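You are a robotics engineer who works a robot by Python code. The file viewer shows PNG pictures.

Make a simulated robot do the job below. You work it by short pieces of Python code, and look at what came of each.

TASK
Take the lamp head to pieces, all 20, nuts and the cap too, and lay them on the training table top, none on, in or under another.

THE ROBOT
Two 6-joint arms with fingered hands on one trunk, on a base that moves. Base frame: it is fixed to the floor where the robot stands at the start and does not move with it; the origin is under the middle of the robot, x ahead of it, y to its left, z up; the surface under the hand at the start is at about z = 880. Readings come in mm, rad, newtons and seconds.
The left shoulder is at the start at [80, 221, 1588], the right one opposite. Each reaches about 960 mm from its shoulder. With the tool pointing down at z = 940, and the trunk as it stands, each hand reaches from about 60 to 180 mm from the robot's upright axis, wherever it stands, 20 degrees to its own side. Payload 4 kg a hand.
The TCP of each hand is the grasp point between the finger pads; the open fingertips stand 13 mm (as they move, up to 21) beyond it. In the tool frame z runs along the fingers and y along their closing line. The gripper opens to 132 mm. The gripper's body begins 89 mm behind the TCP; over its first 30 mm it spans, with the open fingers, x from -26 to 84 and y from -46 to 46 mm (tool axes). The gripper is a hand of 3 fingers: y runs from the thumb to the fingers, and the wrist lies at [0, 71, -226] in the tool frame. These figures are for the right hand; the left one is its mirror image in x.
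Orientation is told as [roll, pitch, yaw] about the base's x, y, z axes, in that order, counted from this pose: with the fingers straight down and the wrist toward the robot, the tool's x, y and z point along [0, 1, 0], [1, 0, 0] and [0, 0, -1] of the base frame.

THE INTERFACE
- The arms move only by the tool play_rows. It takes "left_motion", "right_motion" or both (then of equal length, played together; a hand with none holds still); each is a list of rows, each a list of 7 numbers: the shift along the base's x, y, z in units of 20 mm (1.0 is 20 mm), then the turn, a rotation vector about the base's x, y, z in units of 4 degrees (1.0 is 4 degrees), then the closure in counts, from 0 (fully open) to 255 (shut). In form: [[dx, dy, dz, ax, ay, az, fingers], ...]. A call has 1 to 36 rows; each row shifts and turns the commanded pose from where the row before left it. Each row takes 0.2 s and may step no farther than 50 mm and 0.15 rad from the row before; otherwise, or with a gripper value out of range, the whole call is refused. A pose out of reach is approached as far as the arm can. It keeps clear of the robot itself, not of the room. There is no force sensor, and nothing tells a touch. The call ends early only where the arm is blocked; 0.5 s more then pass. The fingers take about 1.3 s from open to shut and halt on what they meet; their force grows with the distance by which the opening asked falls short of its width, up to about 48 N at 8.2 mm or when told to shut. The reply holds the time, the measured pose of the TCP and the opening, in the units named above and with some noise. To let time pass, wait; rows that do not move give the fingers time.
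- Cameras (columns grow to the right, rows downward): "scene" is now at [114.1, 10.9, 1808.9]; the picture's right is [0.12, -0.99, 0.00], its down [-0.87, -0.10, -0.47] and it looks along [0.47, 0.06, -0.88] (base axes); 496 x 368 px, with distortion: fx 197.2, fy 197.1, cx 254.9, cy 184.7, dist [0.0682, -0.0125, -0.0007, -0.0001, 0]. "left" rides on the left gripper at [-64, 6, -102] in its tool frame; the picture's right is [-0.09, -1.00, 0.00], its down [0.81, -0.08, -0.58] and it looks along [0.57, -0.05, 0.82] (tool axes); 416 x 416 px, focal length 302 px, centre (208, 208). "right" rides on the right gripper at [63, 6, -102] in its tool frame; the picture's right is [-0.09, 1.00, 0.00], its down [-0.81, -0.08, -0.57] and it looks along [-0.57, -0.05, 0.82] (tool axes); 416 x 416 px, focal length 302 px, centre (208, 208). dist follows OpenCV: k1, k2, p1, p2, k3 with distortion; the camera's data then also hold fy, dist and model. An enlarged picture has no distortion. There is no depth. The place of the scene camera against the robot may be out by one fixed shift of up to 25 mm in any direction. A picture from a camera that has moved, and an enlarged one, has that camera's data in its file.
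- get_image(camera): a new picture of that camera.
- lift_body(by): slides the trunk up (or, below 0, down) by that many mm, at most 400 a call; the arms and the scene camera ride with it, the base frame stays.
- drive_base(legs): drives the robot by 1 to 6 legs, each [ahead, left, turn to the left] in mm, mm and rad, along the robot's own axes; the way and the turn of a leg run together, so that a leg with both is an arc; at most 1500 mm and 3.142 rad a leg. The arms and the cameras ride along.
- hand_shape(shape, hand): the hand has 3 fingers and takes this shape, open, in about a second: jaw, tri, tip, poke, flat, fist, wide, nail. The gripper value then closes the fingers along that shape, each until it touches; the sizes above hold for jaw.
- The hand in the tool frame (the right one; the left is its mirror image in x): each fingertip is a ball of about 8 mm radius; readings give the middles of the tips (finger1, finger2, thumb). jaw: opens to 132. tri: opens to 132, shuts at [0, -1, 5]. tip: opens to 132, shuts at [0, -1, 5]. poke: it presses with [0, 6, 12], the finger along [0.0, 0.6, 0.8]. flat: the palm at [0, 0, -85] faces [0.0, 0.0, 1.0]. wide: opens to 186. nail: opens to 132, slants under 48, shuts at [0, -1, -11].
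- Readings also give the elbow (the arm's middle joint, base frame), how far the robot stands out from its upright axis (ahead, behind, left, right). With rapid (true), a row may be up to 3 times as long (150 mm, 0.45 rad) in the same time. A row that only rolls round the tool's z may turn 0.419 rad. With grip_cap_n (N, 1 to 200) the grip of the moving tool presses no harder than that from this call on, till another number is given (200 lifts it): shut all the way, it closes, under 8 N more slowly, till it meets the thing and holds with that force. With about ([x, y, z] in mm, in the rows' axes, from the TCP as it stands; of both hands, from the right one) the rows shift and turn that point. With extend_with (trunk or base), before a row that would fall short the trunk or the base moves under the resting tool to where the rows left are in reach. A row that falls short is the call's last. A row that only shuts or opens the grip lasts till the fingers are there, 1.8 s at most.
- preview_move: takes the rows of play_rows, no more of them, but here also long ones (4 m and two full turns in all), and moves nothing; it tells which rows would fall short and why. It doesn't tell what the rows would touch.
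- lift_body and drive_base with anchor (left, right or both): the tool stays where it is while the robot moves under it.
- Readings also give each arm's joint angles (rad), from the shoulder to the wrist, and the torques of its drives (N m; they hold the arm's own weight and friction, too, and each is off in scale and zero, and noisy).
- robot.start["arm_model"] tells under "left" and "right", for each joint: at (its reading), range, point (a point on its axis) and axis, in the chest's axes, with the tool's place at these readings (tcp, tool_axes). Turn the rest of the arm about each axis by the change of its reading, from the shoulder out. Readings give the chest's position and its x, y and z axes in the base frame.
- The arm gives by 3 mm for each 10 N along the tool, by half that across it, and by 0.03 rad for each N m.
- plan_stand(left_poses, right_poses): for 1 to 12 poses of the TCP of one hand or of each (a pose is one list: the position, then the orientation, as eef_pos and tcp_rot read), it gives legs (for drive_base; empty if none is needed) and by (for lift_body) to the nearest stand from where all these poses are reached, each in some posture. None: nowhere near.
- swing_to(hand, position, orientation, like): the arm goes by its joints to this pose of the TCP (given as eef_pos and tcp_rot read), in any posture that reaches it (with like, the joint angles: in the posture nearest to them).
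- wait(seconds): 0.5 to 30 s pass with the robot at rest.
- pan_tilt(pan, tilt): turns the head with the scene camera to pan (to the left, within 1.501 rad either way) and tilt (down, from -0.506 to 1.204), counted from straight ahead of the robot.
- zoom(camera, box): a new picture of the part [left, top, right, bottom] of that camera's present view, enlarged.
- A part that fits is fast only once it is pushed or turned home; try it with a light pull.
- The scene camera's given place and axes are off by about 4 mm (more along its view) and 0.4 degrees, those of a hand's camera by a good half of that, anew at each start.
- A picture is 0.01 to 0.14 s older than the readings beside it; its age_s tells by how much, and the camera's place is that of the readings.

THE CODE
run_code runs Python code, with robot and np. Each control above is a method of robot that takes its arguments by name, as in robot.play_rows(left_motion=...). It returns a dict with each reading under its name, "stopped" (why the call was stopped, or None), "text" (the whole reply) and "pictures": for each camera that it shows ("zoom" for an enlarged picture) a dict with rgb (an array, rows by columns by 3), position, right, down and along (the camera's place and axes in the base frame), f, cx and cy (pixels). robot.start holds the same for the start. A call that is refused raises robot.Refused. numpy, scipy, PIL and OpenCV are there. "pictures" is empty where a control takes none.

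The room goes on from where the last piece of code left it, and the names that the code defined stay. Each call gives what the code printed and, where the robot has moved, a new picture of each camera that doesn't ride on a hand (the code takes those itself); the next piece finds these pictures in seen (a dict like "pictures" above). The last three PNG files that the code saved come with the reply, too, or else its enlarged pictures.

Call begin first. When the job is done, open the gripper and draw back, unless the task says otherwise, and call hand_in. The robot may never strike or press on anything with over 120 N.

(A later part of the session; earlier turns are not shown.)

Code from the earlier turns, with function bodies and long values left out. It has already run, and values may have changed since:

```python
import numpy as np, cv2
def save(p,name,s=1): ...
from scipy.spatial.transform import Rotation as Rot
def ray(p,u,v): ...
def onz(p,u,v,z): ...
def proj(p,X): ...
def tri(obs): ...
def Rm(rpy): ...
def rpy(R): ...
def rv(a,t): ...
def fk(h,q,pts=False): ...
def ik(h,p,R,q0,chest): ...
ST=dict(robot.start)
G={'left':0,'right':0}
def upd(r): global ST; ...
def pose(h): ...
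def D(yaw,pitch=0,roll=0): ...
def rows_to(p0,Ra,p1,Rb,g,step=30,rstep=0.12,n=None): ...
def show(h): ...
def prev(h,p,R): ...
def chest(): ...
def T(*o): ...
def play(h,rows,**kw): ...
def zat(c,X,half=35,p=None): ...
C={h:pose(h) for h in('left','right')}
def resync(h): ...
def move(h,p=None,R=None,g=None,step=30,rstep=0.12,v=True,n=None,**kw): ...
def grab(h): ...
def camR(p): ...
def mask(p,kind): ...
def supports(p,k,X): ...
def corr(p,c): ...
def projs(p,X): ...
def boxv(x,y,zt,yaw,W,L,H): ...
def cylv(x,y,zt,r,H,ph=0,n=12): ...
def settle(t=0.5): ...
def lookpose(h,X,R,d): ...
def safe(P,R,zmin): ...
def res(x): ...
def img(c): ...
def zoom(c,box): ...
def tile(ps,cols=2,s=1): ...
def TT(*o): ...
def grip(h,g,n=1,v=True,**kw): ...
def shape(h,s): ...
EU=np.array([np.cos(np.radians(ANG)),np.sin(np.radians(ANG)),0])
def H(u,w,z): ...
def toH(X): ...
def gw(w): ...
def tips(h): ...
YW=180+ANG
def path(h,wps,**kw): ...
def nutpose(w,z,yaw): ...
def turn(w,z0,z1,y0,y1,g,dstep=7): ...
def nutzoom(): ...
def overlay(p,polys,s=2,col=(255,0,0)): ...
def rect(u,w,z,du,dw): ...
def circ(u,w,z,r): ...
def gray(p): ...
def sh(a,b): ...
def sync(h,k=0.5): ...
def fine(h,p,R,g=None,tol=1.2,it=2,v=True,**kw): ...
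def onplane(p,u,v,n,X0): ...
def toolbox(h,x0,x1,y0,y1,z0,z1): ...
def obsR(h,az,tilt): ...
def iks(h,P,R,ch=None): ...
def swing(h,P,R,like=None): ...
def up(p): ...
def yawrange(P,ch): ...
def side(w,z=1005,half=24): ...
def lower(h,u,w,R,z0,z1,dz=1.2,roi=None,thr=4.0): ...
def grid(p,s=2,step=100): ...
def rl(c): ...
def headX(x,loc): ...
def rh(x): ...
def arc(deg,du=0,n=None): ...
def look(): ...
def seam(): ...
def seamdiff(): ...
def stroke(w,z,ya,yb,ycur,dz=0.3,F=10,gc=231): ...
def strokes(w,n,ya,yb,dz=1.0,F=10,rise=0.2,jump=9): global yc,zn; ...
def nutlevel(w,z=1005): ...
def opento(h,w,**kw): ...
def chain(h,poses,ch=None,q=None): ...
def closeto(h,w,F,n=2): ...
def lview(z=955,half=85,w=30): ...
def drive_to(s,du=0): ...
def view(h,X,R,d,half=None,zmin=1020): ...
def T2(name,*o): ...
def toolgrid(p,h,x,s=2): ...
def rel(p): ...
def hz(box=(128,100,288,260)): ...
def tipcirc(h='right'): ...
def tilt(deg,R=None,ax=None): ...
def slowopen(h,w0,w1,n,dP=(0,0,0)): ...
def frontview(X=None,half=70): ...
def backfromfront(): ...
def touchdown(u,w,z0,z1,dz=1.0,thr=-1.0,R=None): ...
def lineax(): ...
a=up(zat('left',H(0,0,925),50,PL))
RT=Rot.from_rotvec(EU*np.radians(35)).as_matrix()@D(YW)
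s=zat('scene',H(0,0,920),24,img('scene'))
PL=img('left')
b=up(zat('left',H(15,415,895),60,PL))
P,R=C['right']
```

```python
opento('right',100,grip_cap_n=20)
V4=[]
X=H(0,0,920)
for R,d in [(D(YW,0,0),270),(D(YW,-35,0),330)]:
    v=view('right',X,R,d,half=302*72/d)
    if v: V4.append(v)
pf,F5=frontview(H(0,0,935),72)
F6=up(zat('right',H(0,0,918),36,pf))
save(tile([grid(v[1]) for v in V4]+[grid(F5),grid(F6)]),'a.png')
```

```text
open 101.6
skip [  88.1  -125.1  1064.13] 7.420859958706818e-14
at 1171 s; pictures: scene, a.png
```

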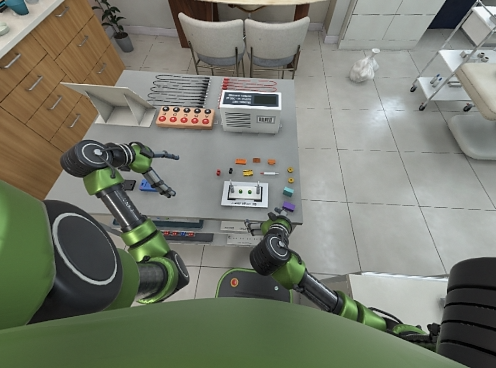

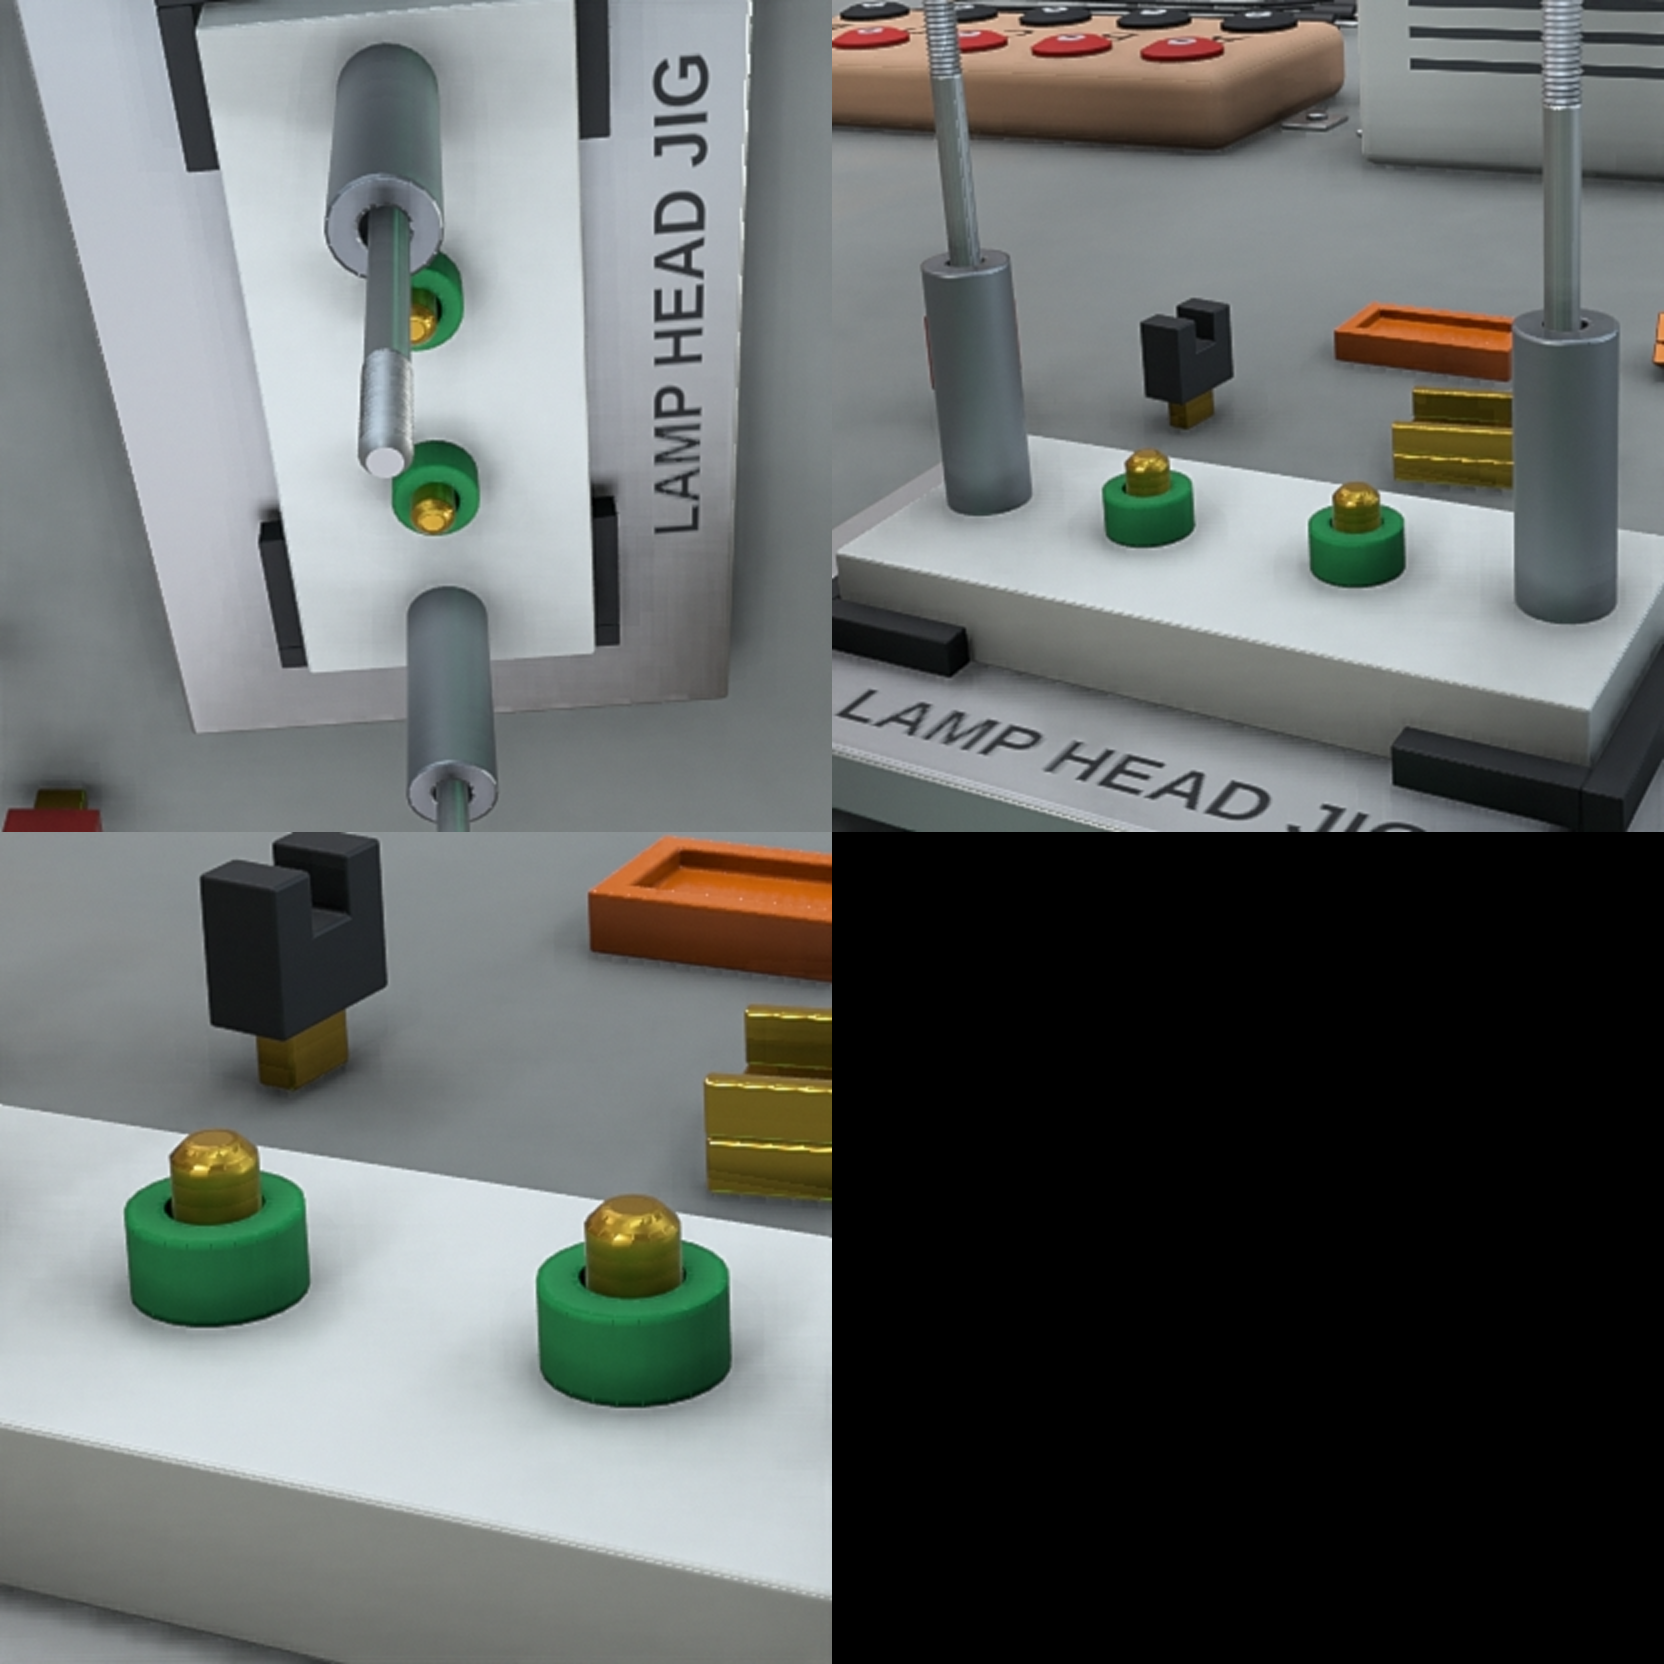

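```python
A_=V4[0][1]
T2('nip R',(A_,418,324),(F5,1356,488));T2('nip L',(A_,432,522),(F5,1147,454))
T2('spacer R',(A_,384,226),(F5,1566,326));T2('spacer L',(A_,452,791),(F5,966,263))
T2('base near L',(A_,595,652),(F5,838,553))
backfromfront()
opento('right',24,grip_cap_n=15)
fine('right',H(2,-55.5,1035),D(YW))
fine('right',H(2,-55.5,972),D(YW),step=8);PL=img('left')
a=overlay(hz(),[circ(-1,-55.7,957.6,7.6),circ(-1,-55.7,1010,2)]+tipcirc())
save(tile([a,grid(up(zat('left',H(0,-55,965),36,PL)))]),'a.png',0.9)
```

```text
nip R [ -2.24 -21.45 926.36] [0.3, 0.3]
nip L [ -1.12  19.28 926.02] [0.1, 0.1]
spacer R [ -0.47 -56.14 957.78] [0.0, 0.0]
spacer L [ -1.37  53.9  957.72] [0.4, 0.4]
base near L [-30.23  66.42 912.  ] [0.1, 0.1]
open 23.5
right fine H [   1.23  -54.91 1035.1 ] err [-0.81  0.54  0.1 ] [-0.29  0.1   0.03] q [-0.66  0.19  0.    1.96 -0.37 -1.55 -2.66]
right fine H [  0.97 -52.68 973.2 ] err [-1.21  2.74  1.2 ] [ 0.13 -0.22  0.03] q [-0.66  0.12  0.    1.85 -0.38 -1.37 -2.59]
at 1184 s; pictures: scene, a.png
```

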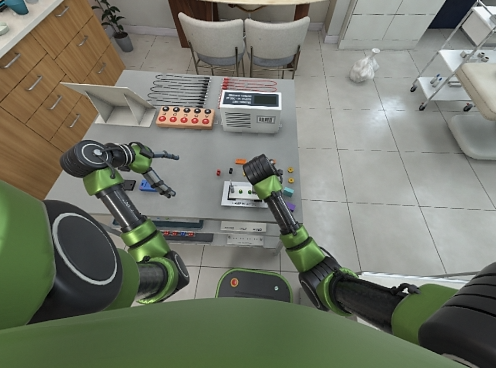

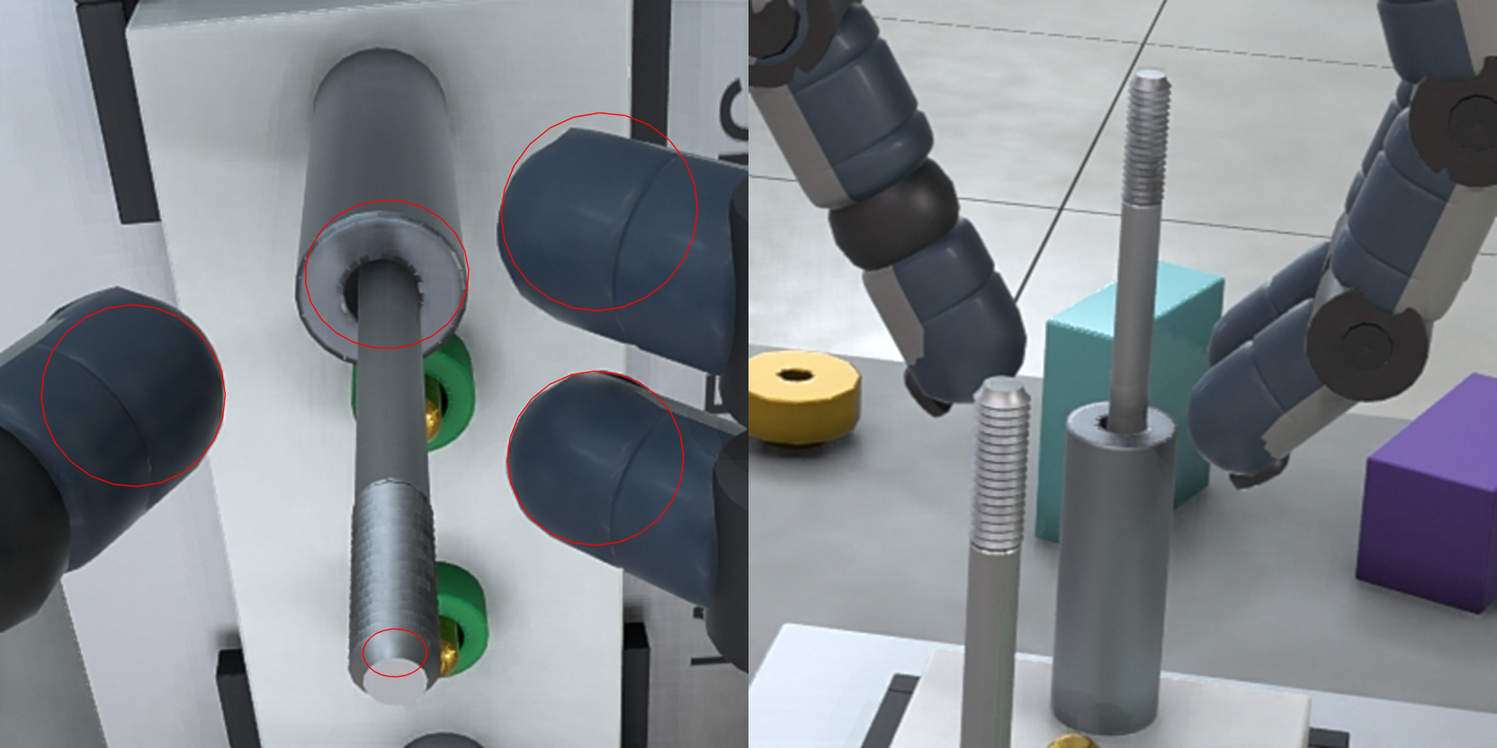

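```python
import inspect
print(toH(pose('right')[0]), G)
```

```text
[  0.97 -52.68 973.2 ] {'left': 0.0, 'right': 208.63636363636363}
at 1184 s; pictures: none, as the robot has not moved
```

```python
settle()
print(toH(pose('right')[0]), toH(C['right'][0]), ST['right_width'], ST['right_fingertips'])
p=rel(img('right'))
PL=img('left')
z=hz()
a=overlay(z,[circ(-1,-55.7,957.6,7.6),circ(-1,-55.7,911.6,7.6)]+tipcirc(),2)
save(a,'a.png')
save(tile([p,PL]),'b.png',1.5)
save(lview(950,85,-30),'c.png')
```

```text
[  0.97 -52.68 973.3 ] [  1.38 -53.81 972.72] 24.1 [[12.3, 20.2, 5.2], [-11.6, 19.8, 4.5], [-0.5, -20.8, 3.6]]
at 1184 s; pictures: scene, a.png, b.png, c.png
```

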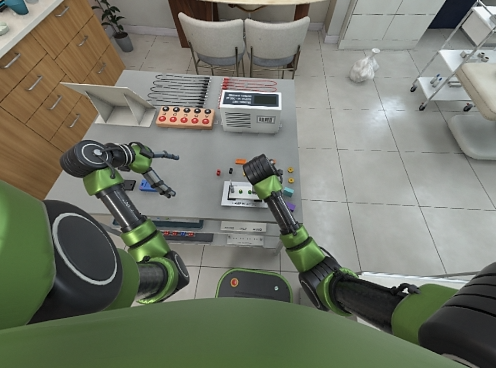

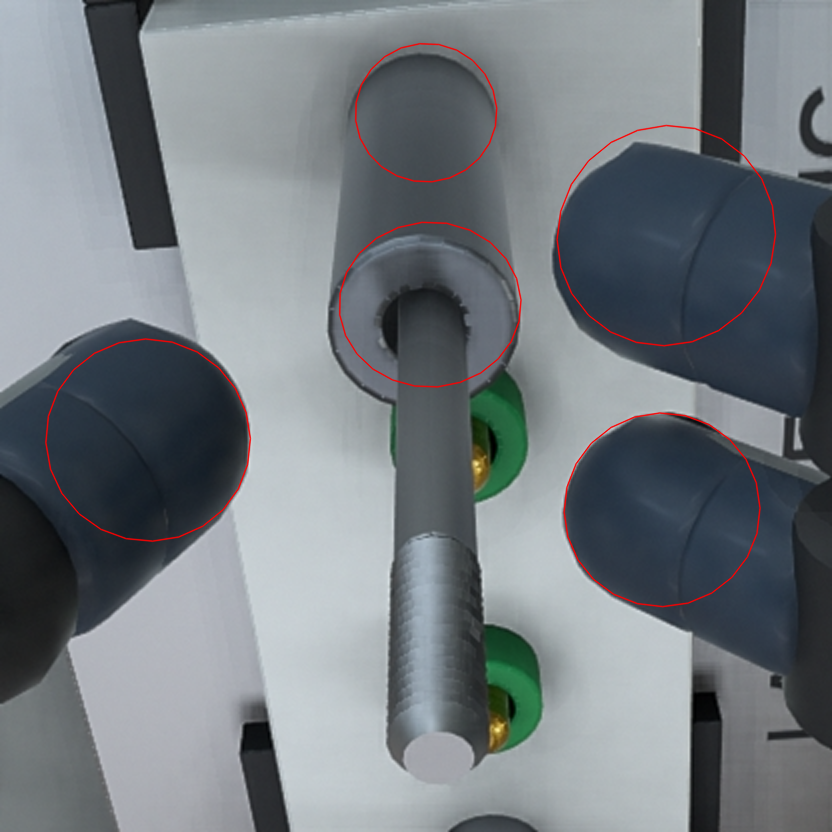

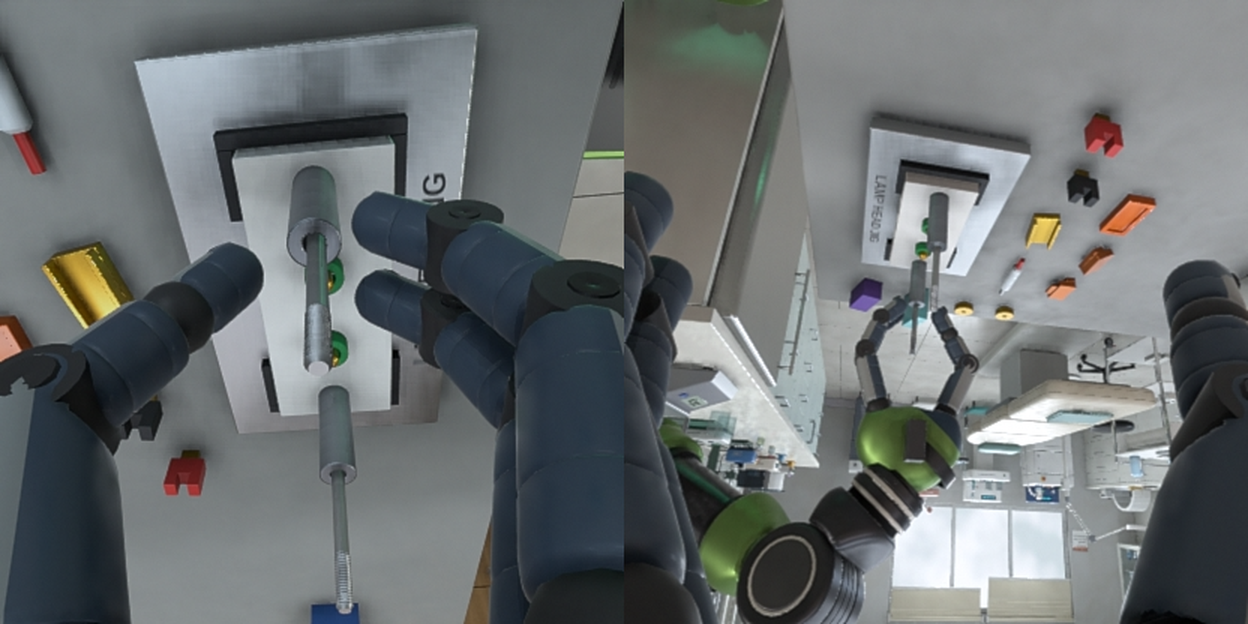

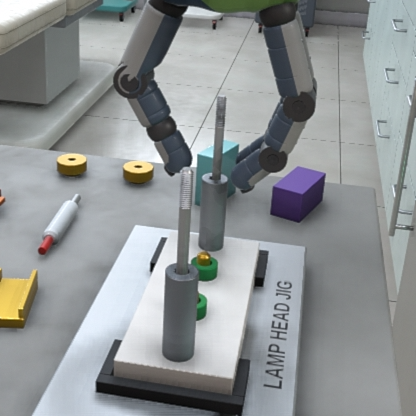

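```python
R0=C['right'][1]
print(np.degrees(Rot.from_matrix(R0@D(YW).T).as_rotvec()))
fine('right',H(2.2,-54.8,953.5),D(YW),step=8)
z=hz()
a=overlay(z,[circ(-1,-55.0,957.6,7.6),circ(-1,-55.0,911.6,7.6)]+tipcirc(),2)
save(a,'a.png')
print([toH(t) for t in tips('right')])
save(lview(950,60,-50),'c.png')
```

```text
[  0.    -0.   176.16]
!! ['right hand out of reach, approached as far as the arm can: row 11 (row 11: joint 5 at its end (1 is at the shoulder); short by 1.0 mm and 0.052 rad)']
STOPPED None
*** off target [-0.97  0.53 10.3 ] [  0.12  -0.15 -71.54] None
right fine H [  2.74 -54.81 952.5 ] err [ 0.53  0.03 -1.  ] [ 0.06 -0.11 -0.25] q [-0.66  0.11  0.    1.8  -0.38 -1.33 -2.56]
[array([ 22.12, -41.26, 947.29]), array([ 23.22, -65.14, 948.  ]), array([-17.99, -56.61, 948.91])]
at 1192 s; pictures: scene, a.png, c.png
```

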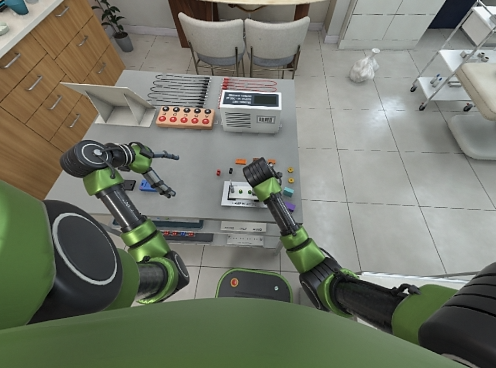

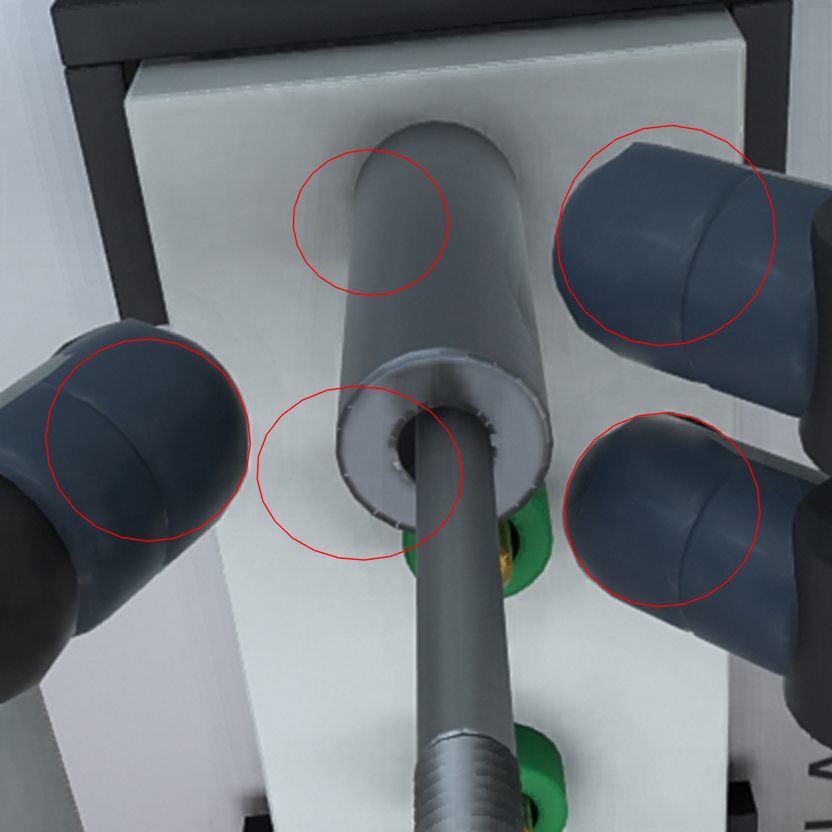

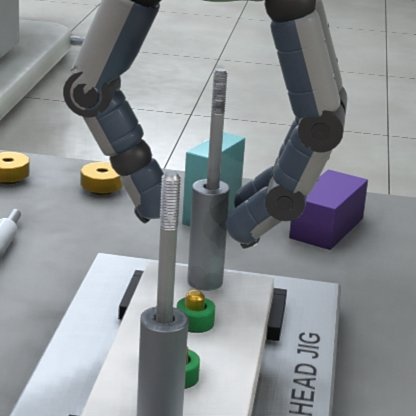

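```python
_bad=R0.copy()
R0=np.array([[0,1,0],[1,0,0],[0,0,-1.]])
C['right']=(C['right'][0],C['right'][1]@_bad.T@R0)
print(np.degrees(Rot.from_matrix(C['right'][1]@D(YW).T).as_rotvec()), np.degrees(Rot.from_matrix(pose('right')[1]@D(YW).T).as_rotvec()))
print(toH(C['right'][0]),toH(pose('right')[0]),[toH(t) for t in tips('right')])
z=hz()
a=overlay(z,[circ(-1,-55.0,957.6,7.6),circ(-1,-55.0,911.6,7.6)]+tipcirc(),2)
save(a,'a.png')
```

```text
[ 0.02 -0.03 -0.06] [ 0.06 -0.11 -0.25]
[  2.33 -54.8  953.25] [  2.74 -54.81 952.5 ] [array([-17.51, -67.01, 947.25]), array([-17.  , -43.11, 947.97]), array([ 23.54, -54.39, 948.94])]
at 1192 s; pictures: a.png
```

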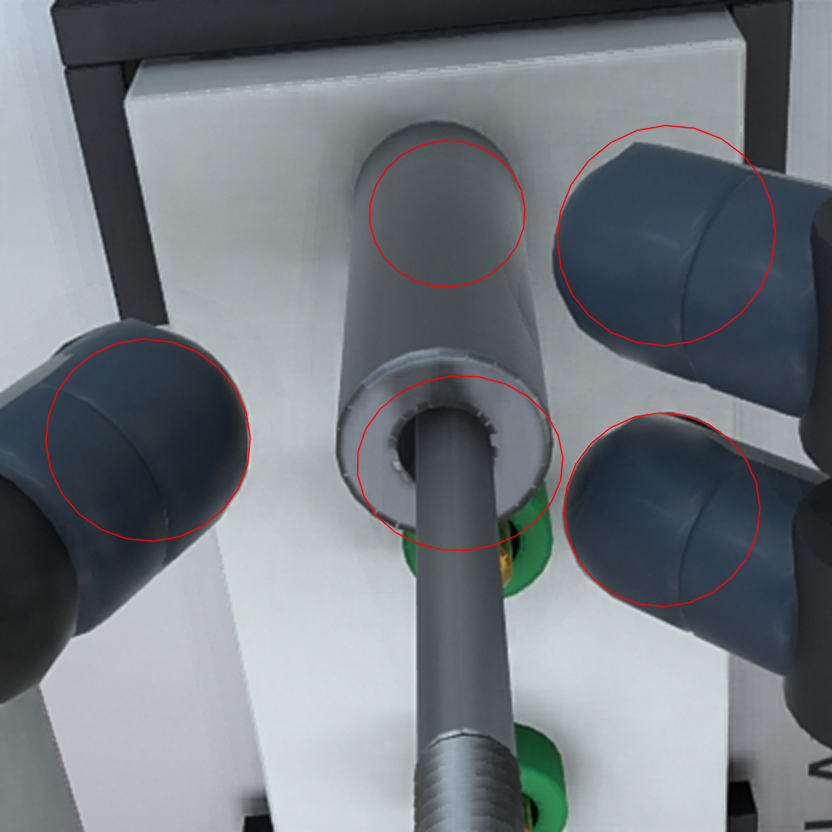

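```python
move('right',H(2.5,-55.9,953.5),D(YW),step=3,v=False);settle()
PA=hz()
closeto('right',10,6)
closeto('right',3,6)
print(toH(pose('right')[0]))
PB=hz()
save(tile([PA,PB]),'a.png',1.5)
save(lview(950,60,-50),'c.png')
```

```text
closed w 9.3 span-16 8.8 [[11.8, 11.9, 5.1], [-11.2, 11.4, 4.8], [0.1, -13.1, 3.6]]
closed w 7.7 span-16 6.2 [[11.6, 11.0, 5.8], [-11.5, 9.8, 4.9], [0.9, -11.8, 4.3]]
[  2.97 -55.82 953.3 ]
at 1197 s; pictures: scene, a.png, c.png
```

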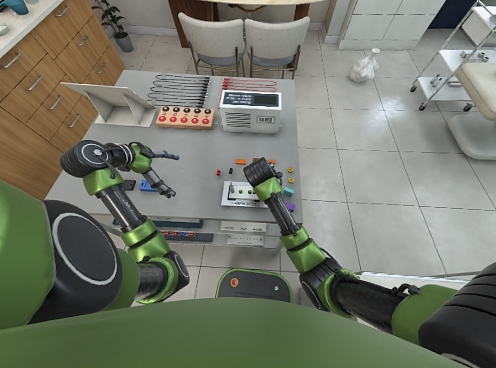

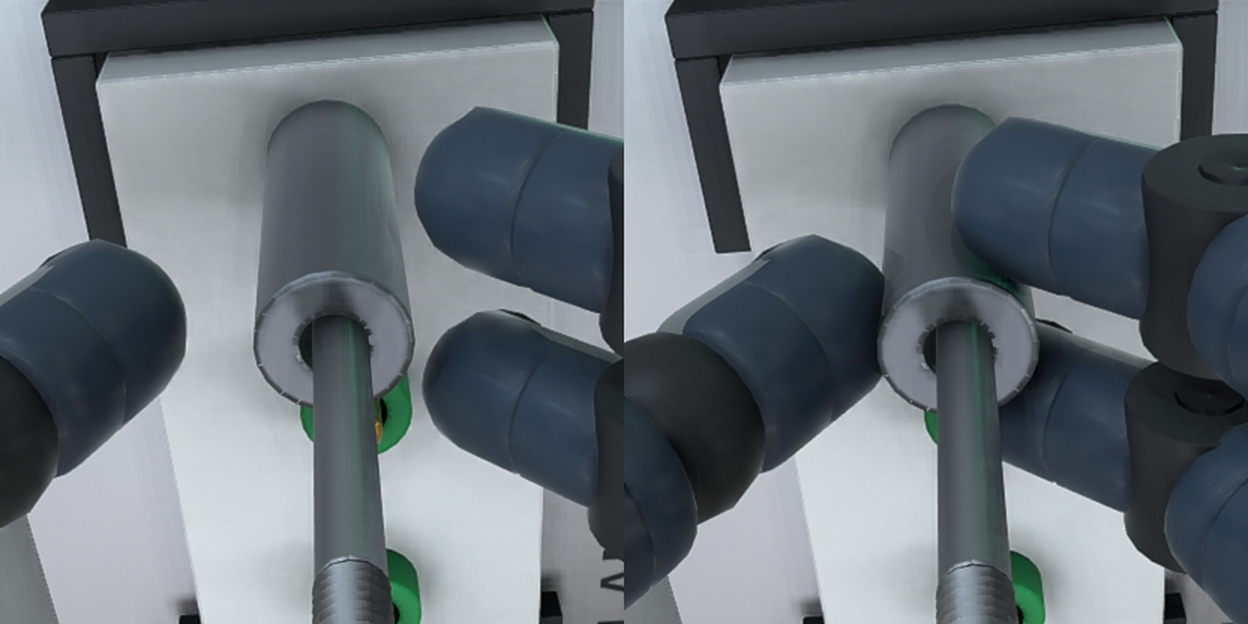

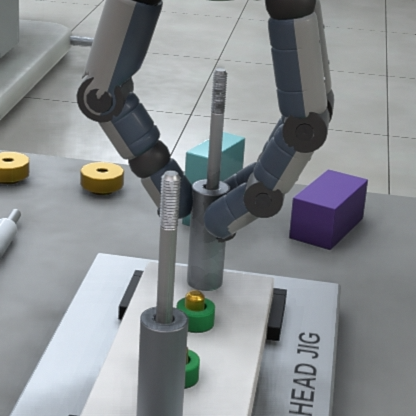

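```python
ims=[];ls=[]
for zz in (958,970,985):
    move('right',H(2.1,-55.9,zz),D(YW),step=4,v=False);settle()
    print(toH(pose('right')[0]),ST['right_width'],ST['right_joint torques'][:4])
    ims.append(hz());ls.append(lview(955,70,-40))
save(tile(ims+ls,3),'a.png',1.2)
```

```text
[  2.26 -54.37 957.8 ] 7.6 [0.27, 9.27, 2.37, 6.39]
[  1.92 -55.05 970.4 ] 7.6 [0.41, 9.5, 2.49, 6.73]
[  2.25 -54.57 983.6 ] 7.5 [0.84, 9.74, 2.34, 6.43]
at 1201 s; pictures: scene, a.png
```

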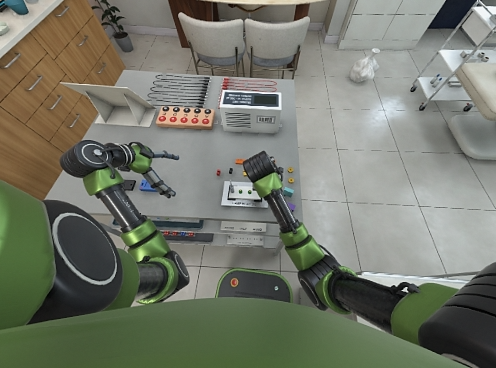

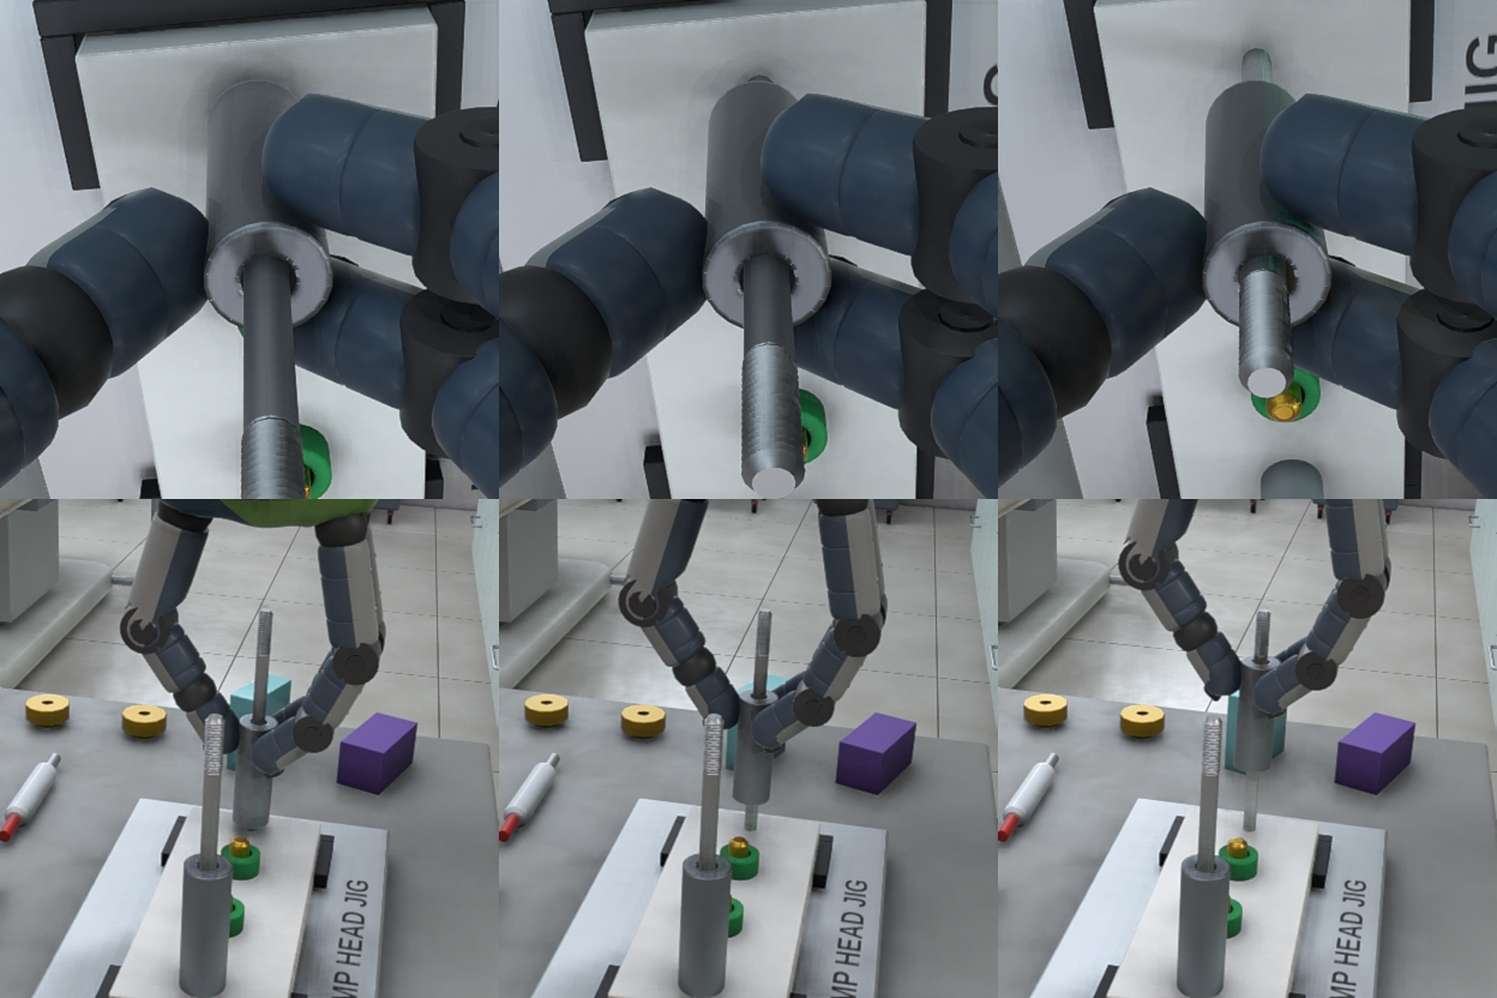

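```python
ims=[];ls=[]
for zz in (1005,1030,1068):
    move('right',H(2.1,-55.9,zz),D(YW),step=5,v=False);settle()
    print(toH(pose('right')[0]),ST['right_width'],ST['right_joint torques'][:4])
    ims.append(hz());ls.append(lview(990,100,-40))
save(tile(ims+ls,3),'a.png',1.2)
```

```text
[   3.08  -54.23 1005.1 ] 7.5 [0.83, 9.82, 2.65, 5.94]
[   3.09  -55.53 1029.9 ] 7.5 [0.52, 9.82, 2.88, 6.24]
[   2.69  -57.01 1067.3 ] 7.5 [0.63, 9.97, 2.4, 5.84]
at 1208 s; pictures: scene, a.png
```

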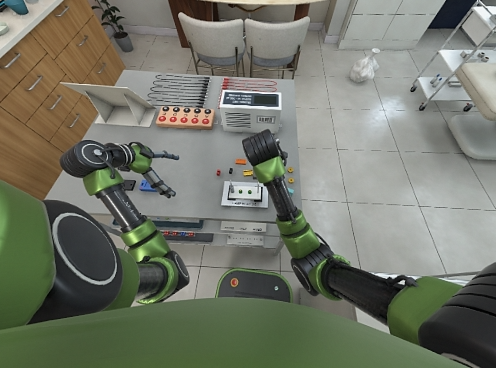

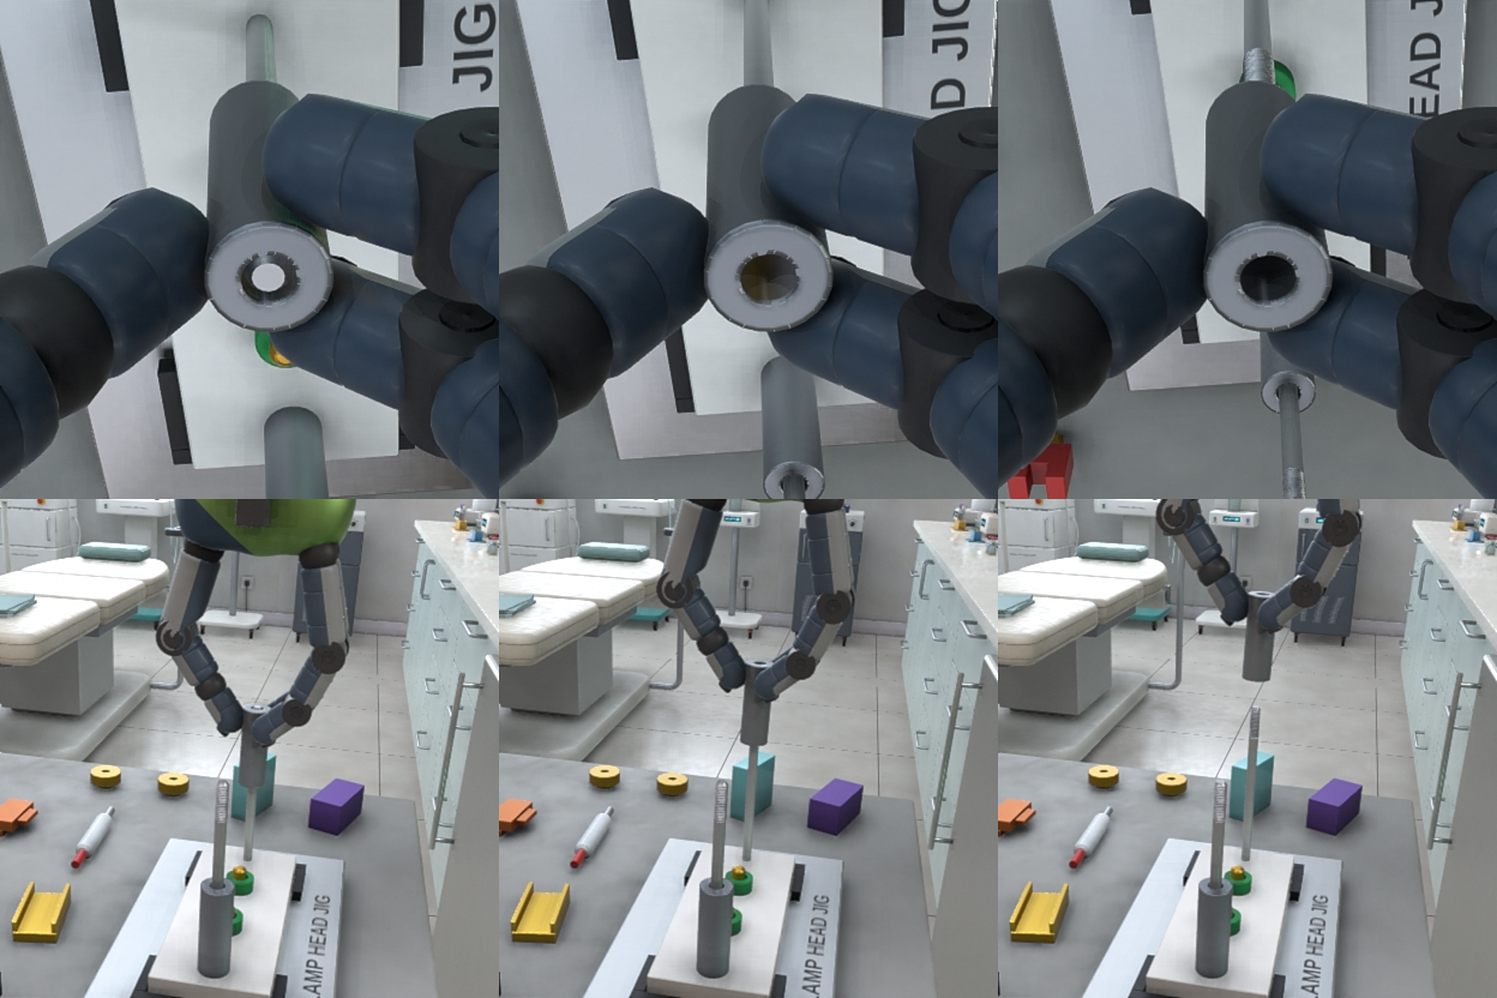

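```python
move('right',H(60,-55,1085),D(YW),step=15,v=False)
drive_to(350)
print(chain('right',[(H(140,400,1000),D(YW)),(H(140,400,921),D(YW))]))
move('right',H(140,400,1000),D(YW),step=25)
PL=img('left')
save(tile([img('right'),PL]),'a.png',1.5)
```

```text
drive None [71.9, 354.1, 0.007] right at [  64.3   291.95 1085.3 ]
[ 140.  400. 1000.] 184 [-0.68  0.62  0.    1.17 -0.4  -1.23 -2.5 ] OK
[140. 400. 921.] 184 [-0.68  0.62  0.    0.94 -0.45 -1.02 -2.39] OK
[-0.68  0.62  0.    0.94 -0.45 -1.02 -2.39]
right at [674.9 506.9 999.2] err [-4.   -2.38 -0.8 ] [ 0.06  0.   -0.31] w 7.4 q [-0.68  0.58  0.    1.24 -0.41 -1.25 -2.5 ]
at 1215 s; pictures: scene, a.png
```

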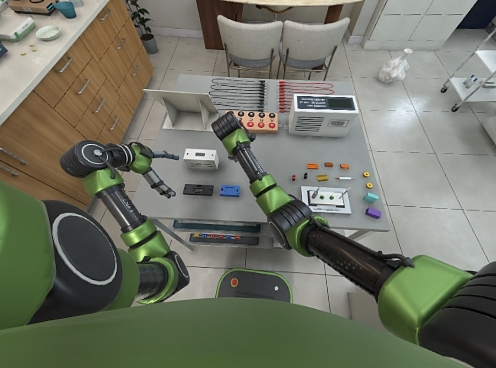

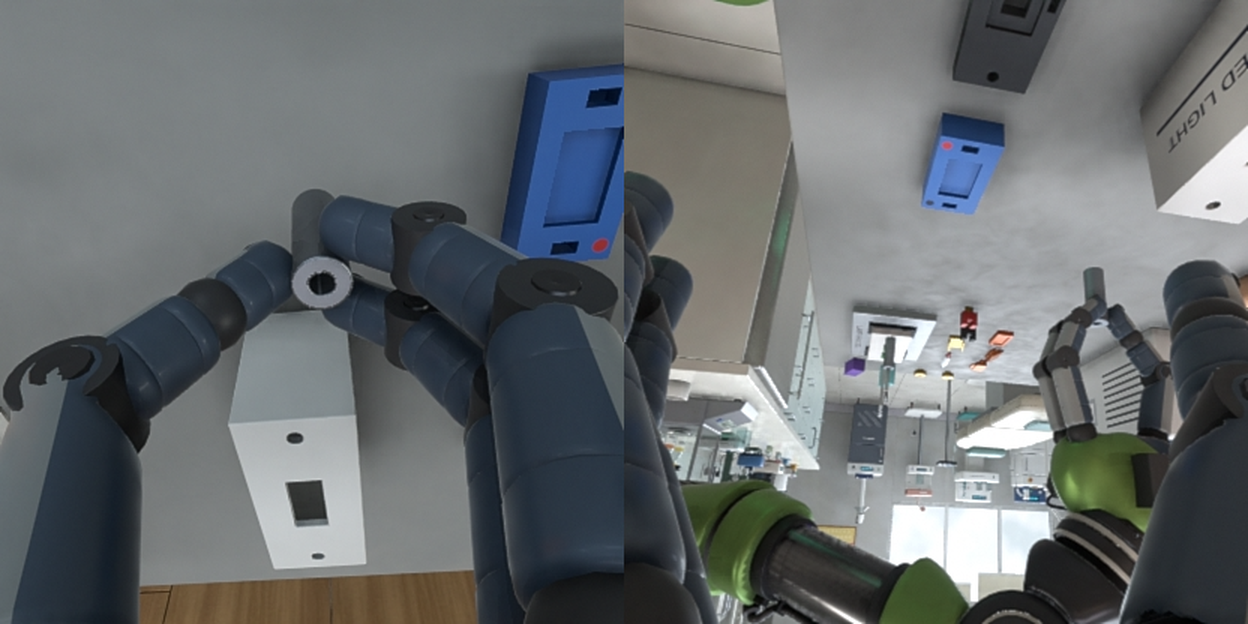

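```python
fine('right',H(140,395,930),D(YW),step=15)
zz=touchdown(140,395,925,920,dz=1.0,thr=-1.0)
PA=hz();
save(tile([PA,up(zat('left',H(140,395,905),35,PL))]),'a.png',1.5)
```

```text
right fine H [138.8  393.99 930.  ] err [-1.13 -1.09  0.  ] [-0.33 -0.19  0.15] q [-0.68  0.58  0.    1.06 -0.44 -1.07 -2.43]
924.0 [139.92 392.81 925.6 ] [919.84 920.6  922.54] F 0.2
923.0 [139.78 393.72 923.4 ] [917.64 918.4  920.34] F -0.5
922.0 [139.68 393.73 923.3 ] [917.54 918.3  920.24] F -0.8
921.0 [139.61 392.63 922.7 ] [916.94 917.7  919.64] F -0.4
920.0 [139.9  392.51 922.3 ] [916.54 917.3  919.24] F -2.0
at 1225 s; pictures: scene, a.png
```

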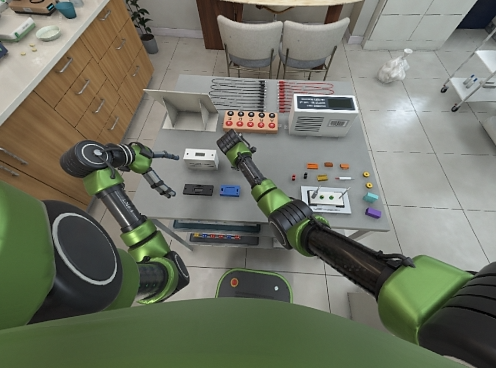

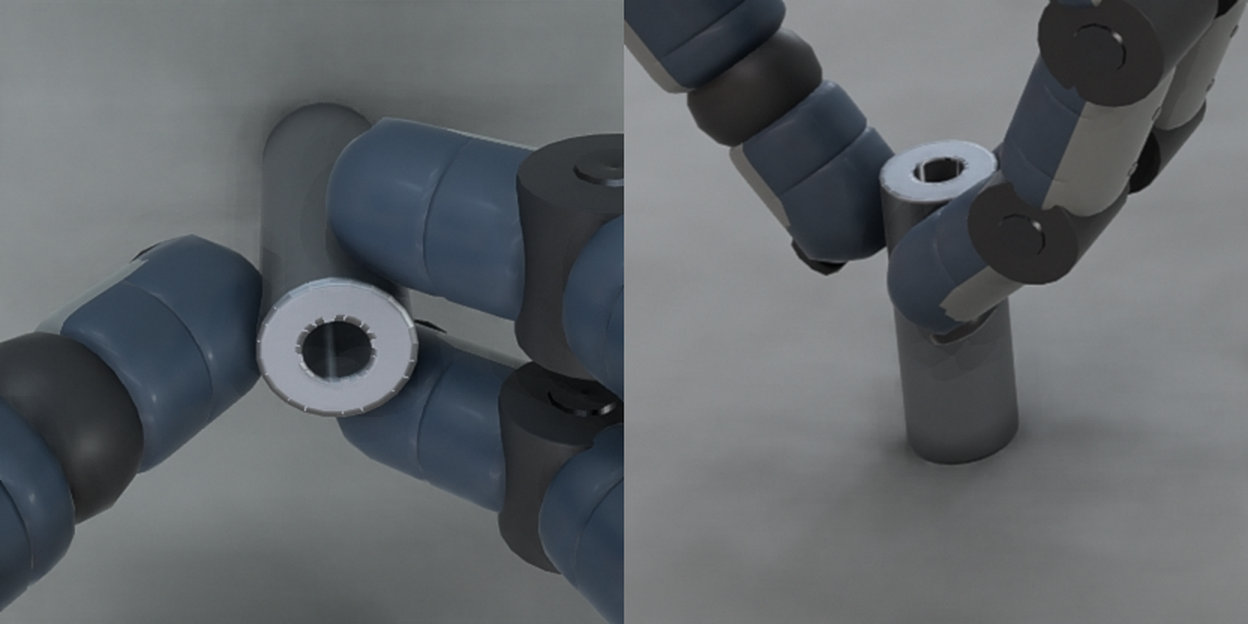

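```python
move('right',H(140,395,920.8),v=False)
slowopen('right',3,14,4);opento('right',26,grip_cap_n=12)
PA=hz()
move('right',H(140,395,965),step=10,v=False)
PB=hz()
move('right',H(100,350,1060),step=25,v=False)
save(tile([PA,PB,up(zat('left',H(140,395,905),35,PL))],3),'a.png',1.2)
```

```text
open 27.5
at 1231 s; pictures: scene, a.png
```

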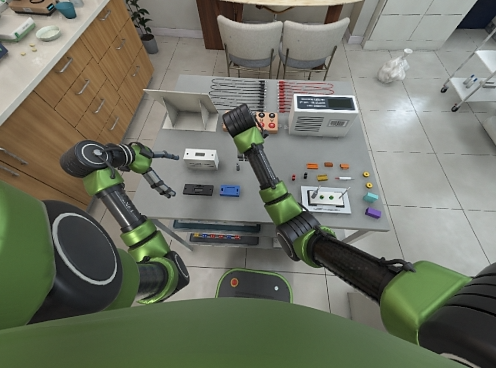

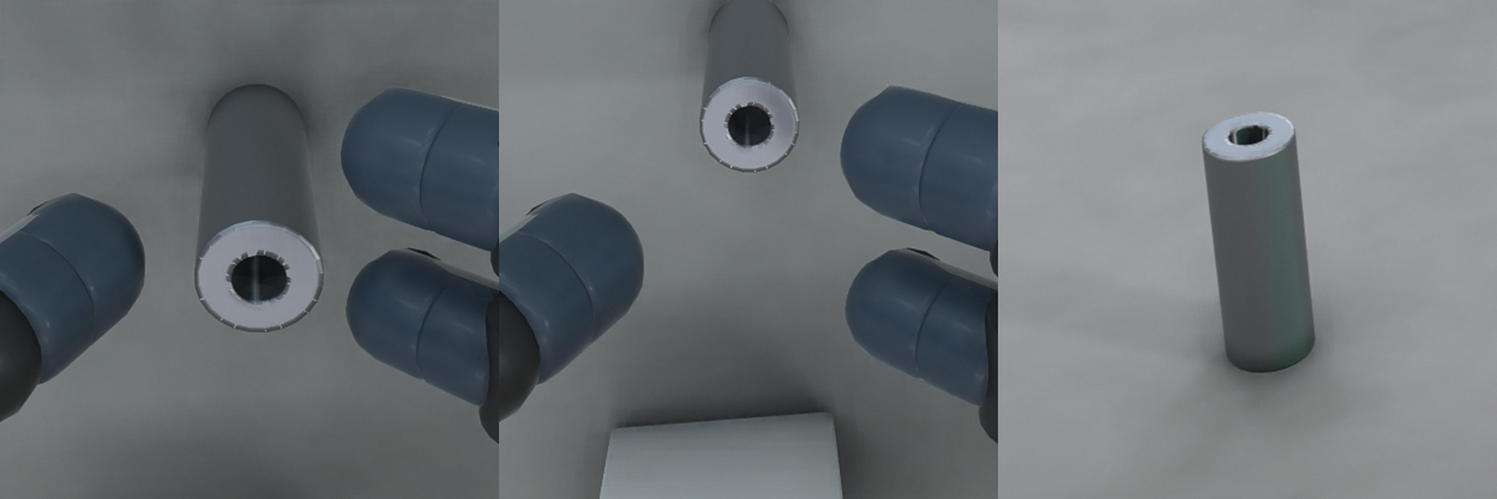

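```python
move('right',H(0,350,1075),D(YW),step=25,v=False)
drive_to(0)
PL=img('left')
fine('right',H(1.5,53.7,1040),D(YW),step=20)
z=hz((108,20,308,220))
ov=[circ(-1.4,53.9,957.6,7.6),circ(-1.4,53.9,911.6,7.6),circ(-1.4,53.7,1010,2.5)]
z=hz((108,60,308,260))
save(overlay(z,ov+tipcirc(),2),'a.png')
save(lview(980,100,50),'c.png')
```

```text
drive None [92.4, -5.0, -0.004] right at [  -4.6   -13.32 1074.5 ]
right fine H [   1.2    53.74 1040.1 ] err [-0.3   0.02  0.1 ] [0.05 0.18 0.03] q [-0.86  0.38  0.    1.69 -0.48 -1.55 -2.47]
at 1240 s; pictures: scene, a.png, c.png
```

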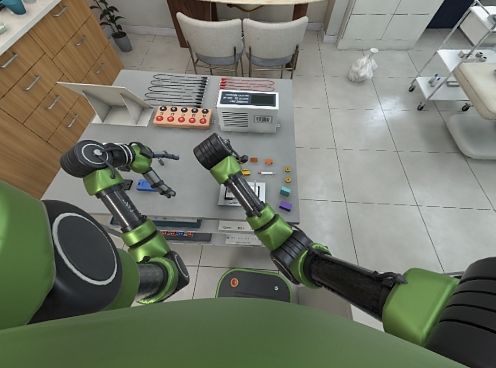

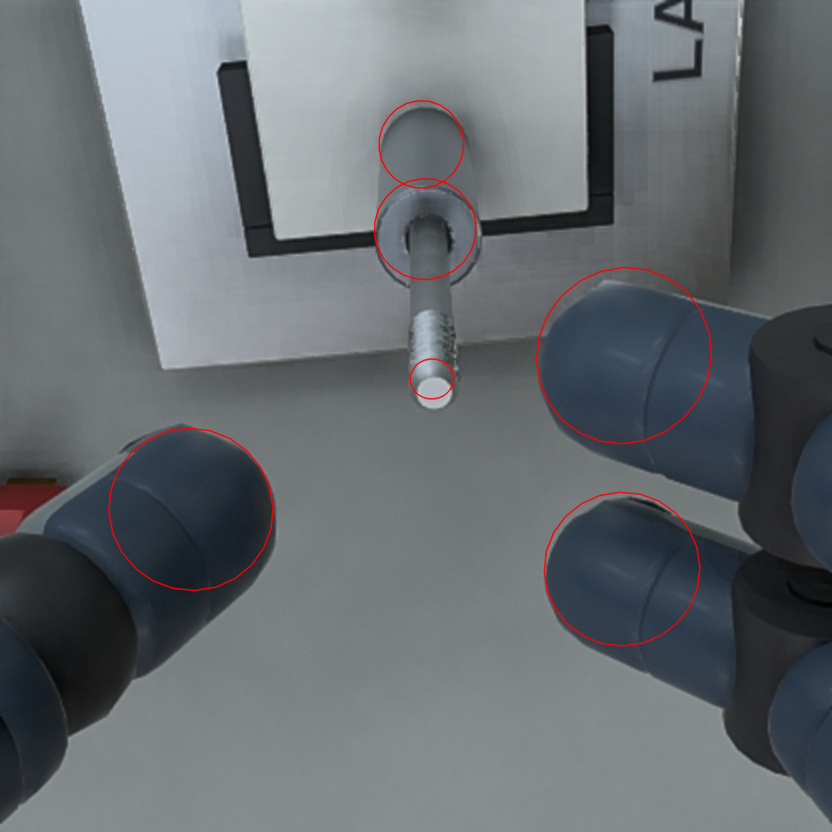

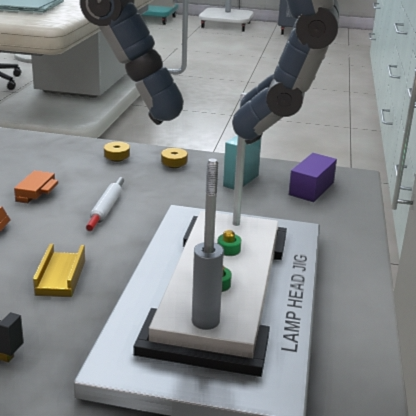

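```python
fine('right',H(0.8,54.8,975),D(YW),step=12,v=False)
fine('right',H(0.8,54.8,953.5),D(YW),step=8)
z=hz()
save(overlay(z,[circ(-1.9,54.8,957.6,7.6),circ(-1.9,54.8,911.6,7.6)]+tipcirc(),1.5),'a.png')
save(tile([z,PA]),'b.png',1.5)
```

```text
right fine H [  0.83  55.67 952.2 ] err [-0.03  0.87 -1.3 ] [ 0.29 -0.04  0.03] q [-0.86  0.32  0.    1.53 -0.49 -1.34 -2.35]
at 1247 s; pictures: scene, a.png, b.png
```

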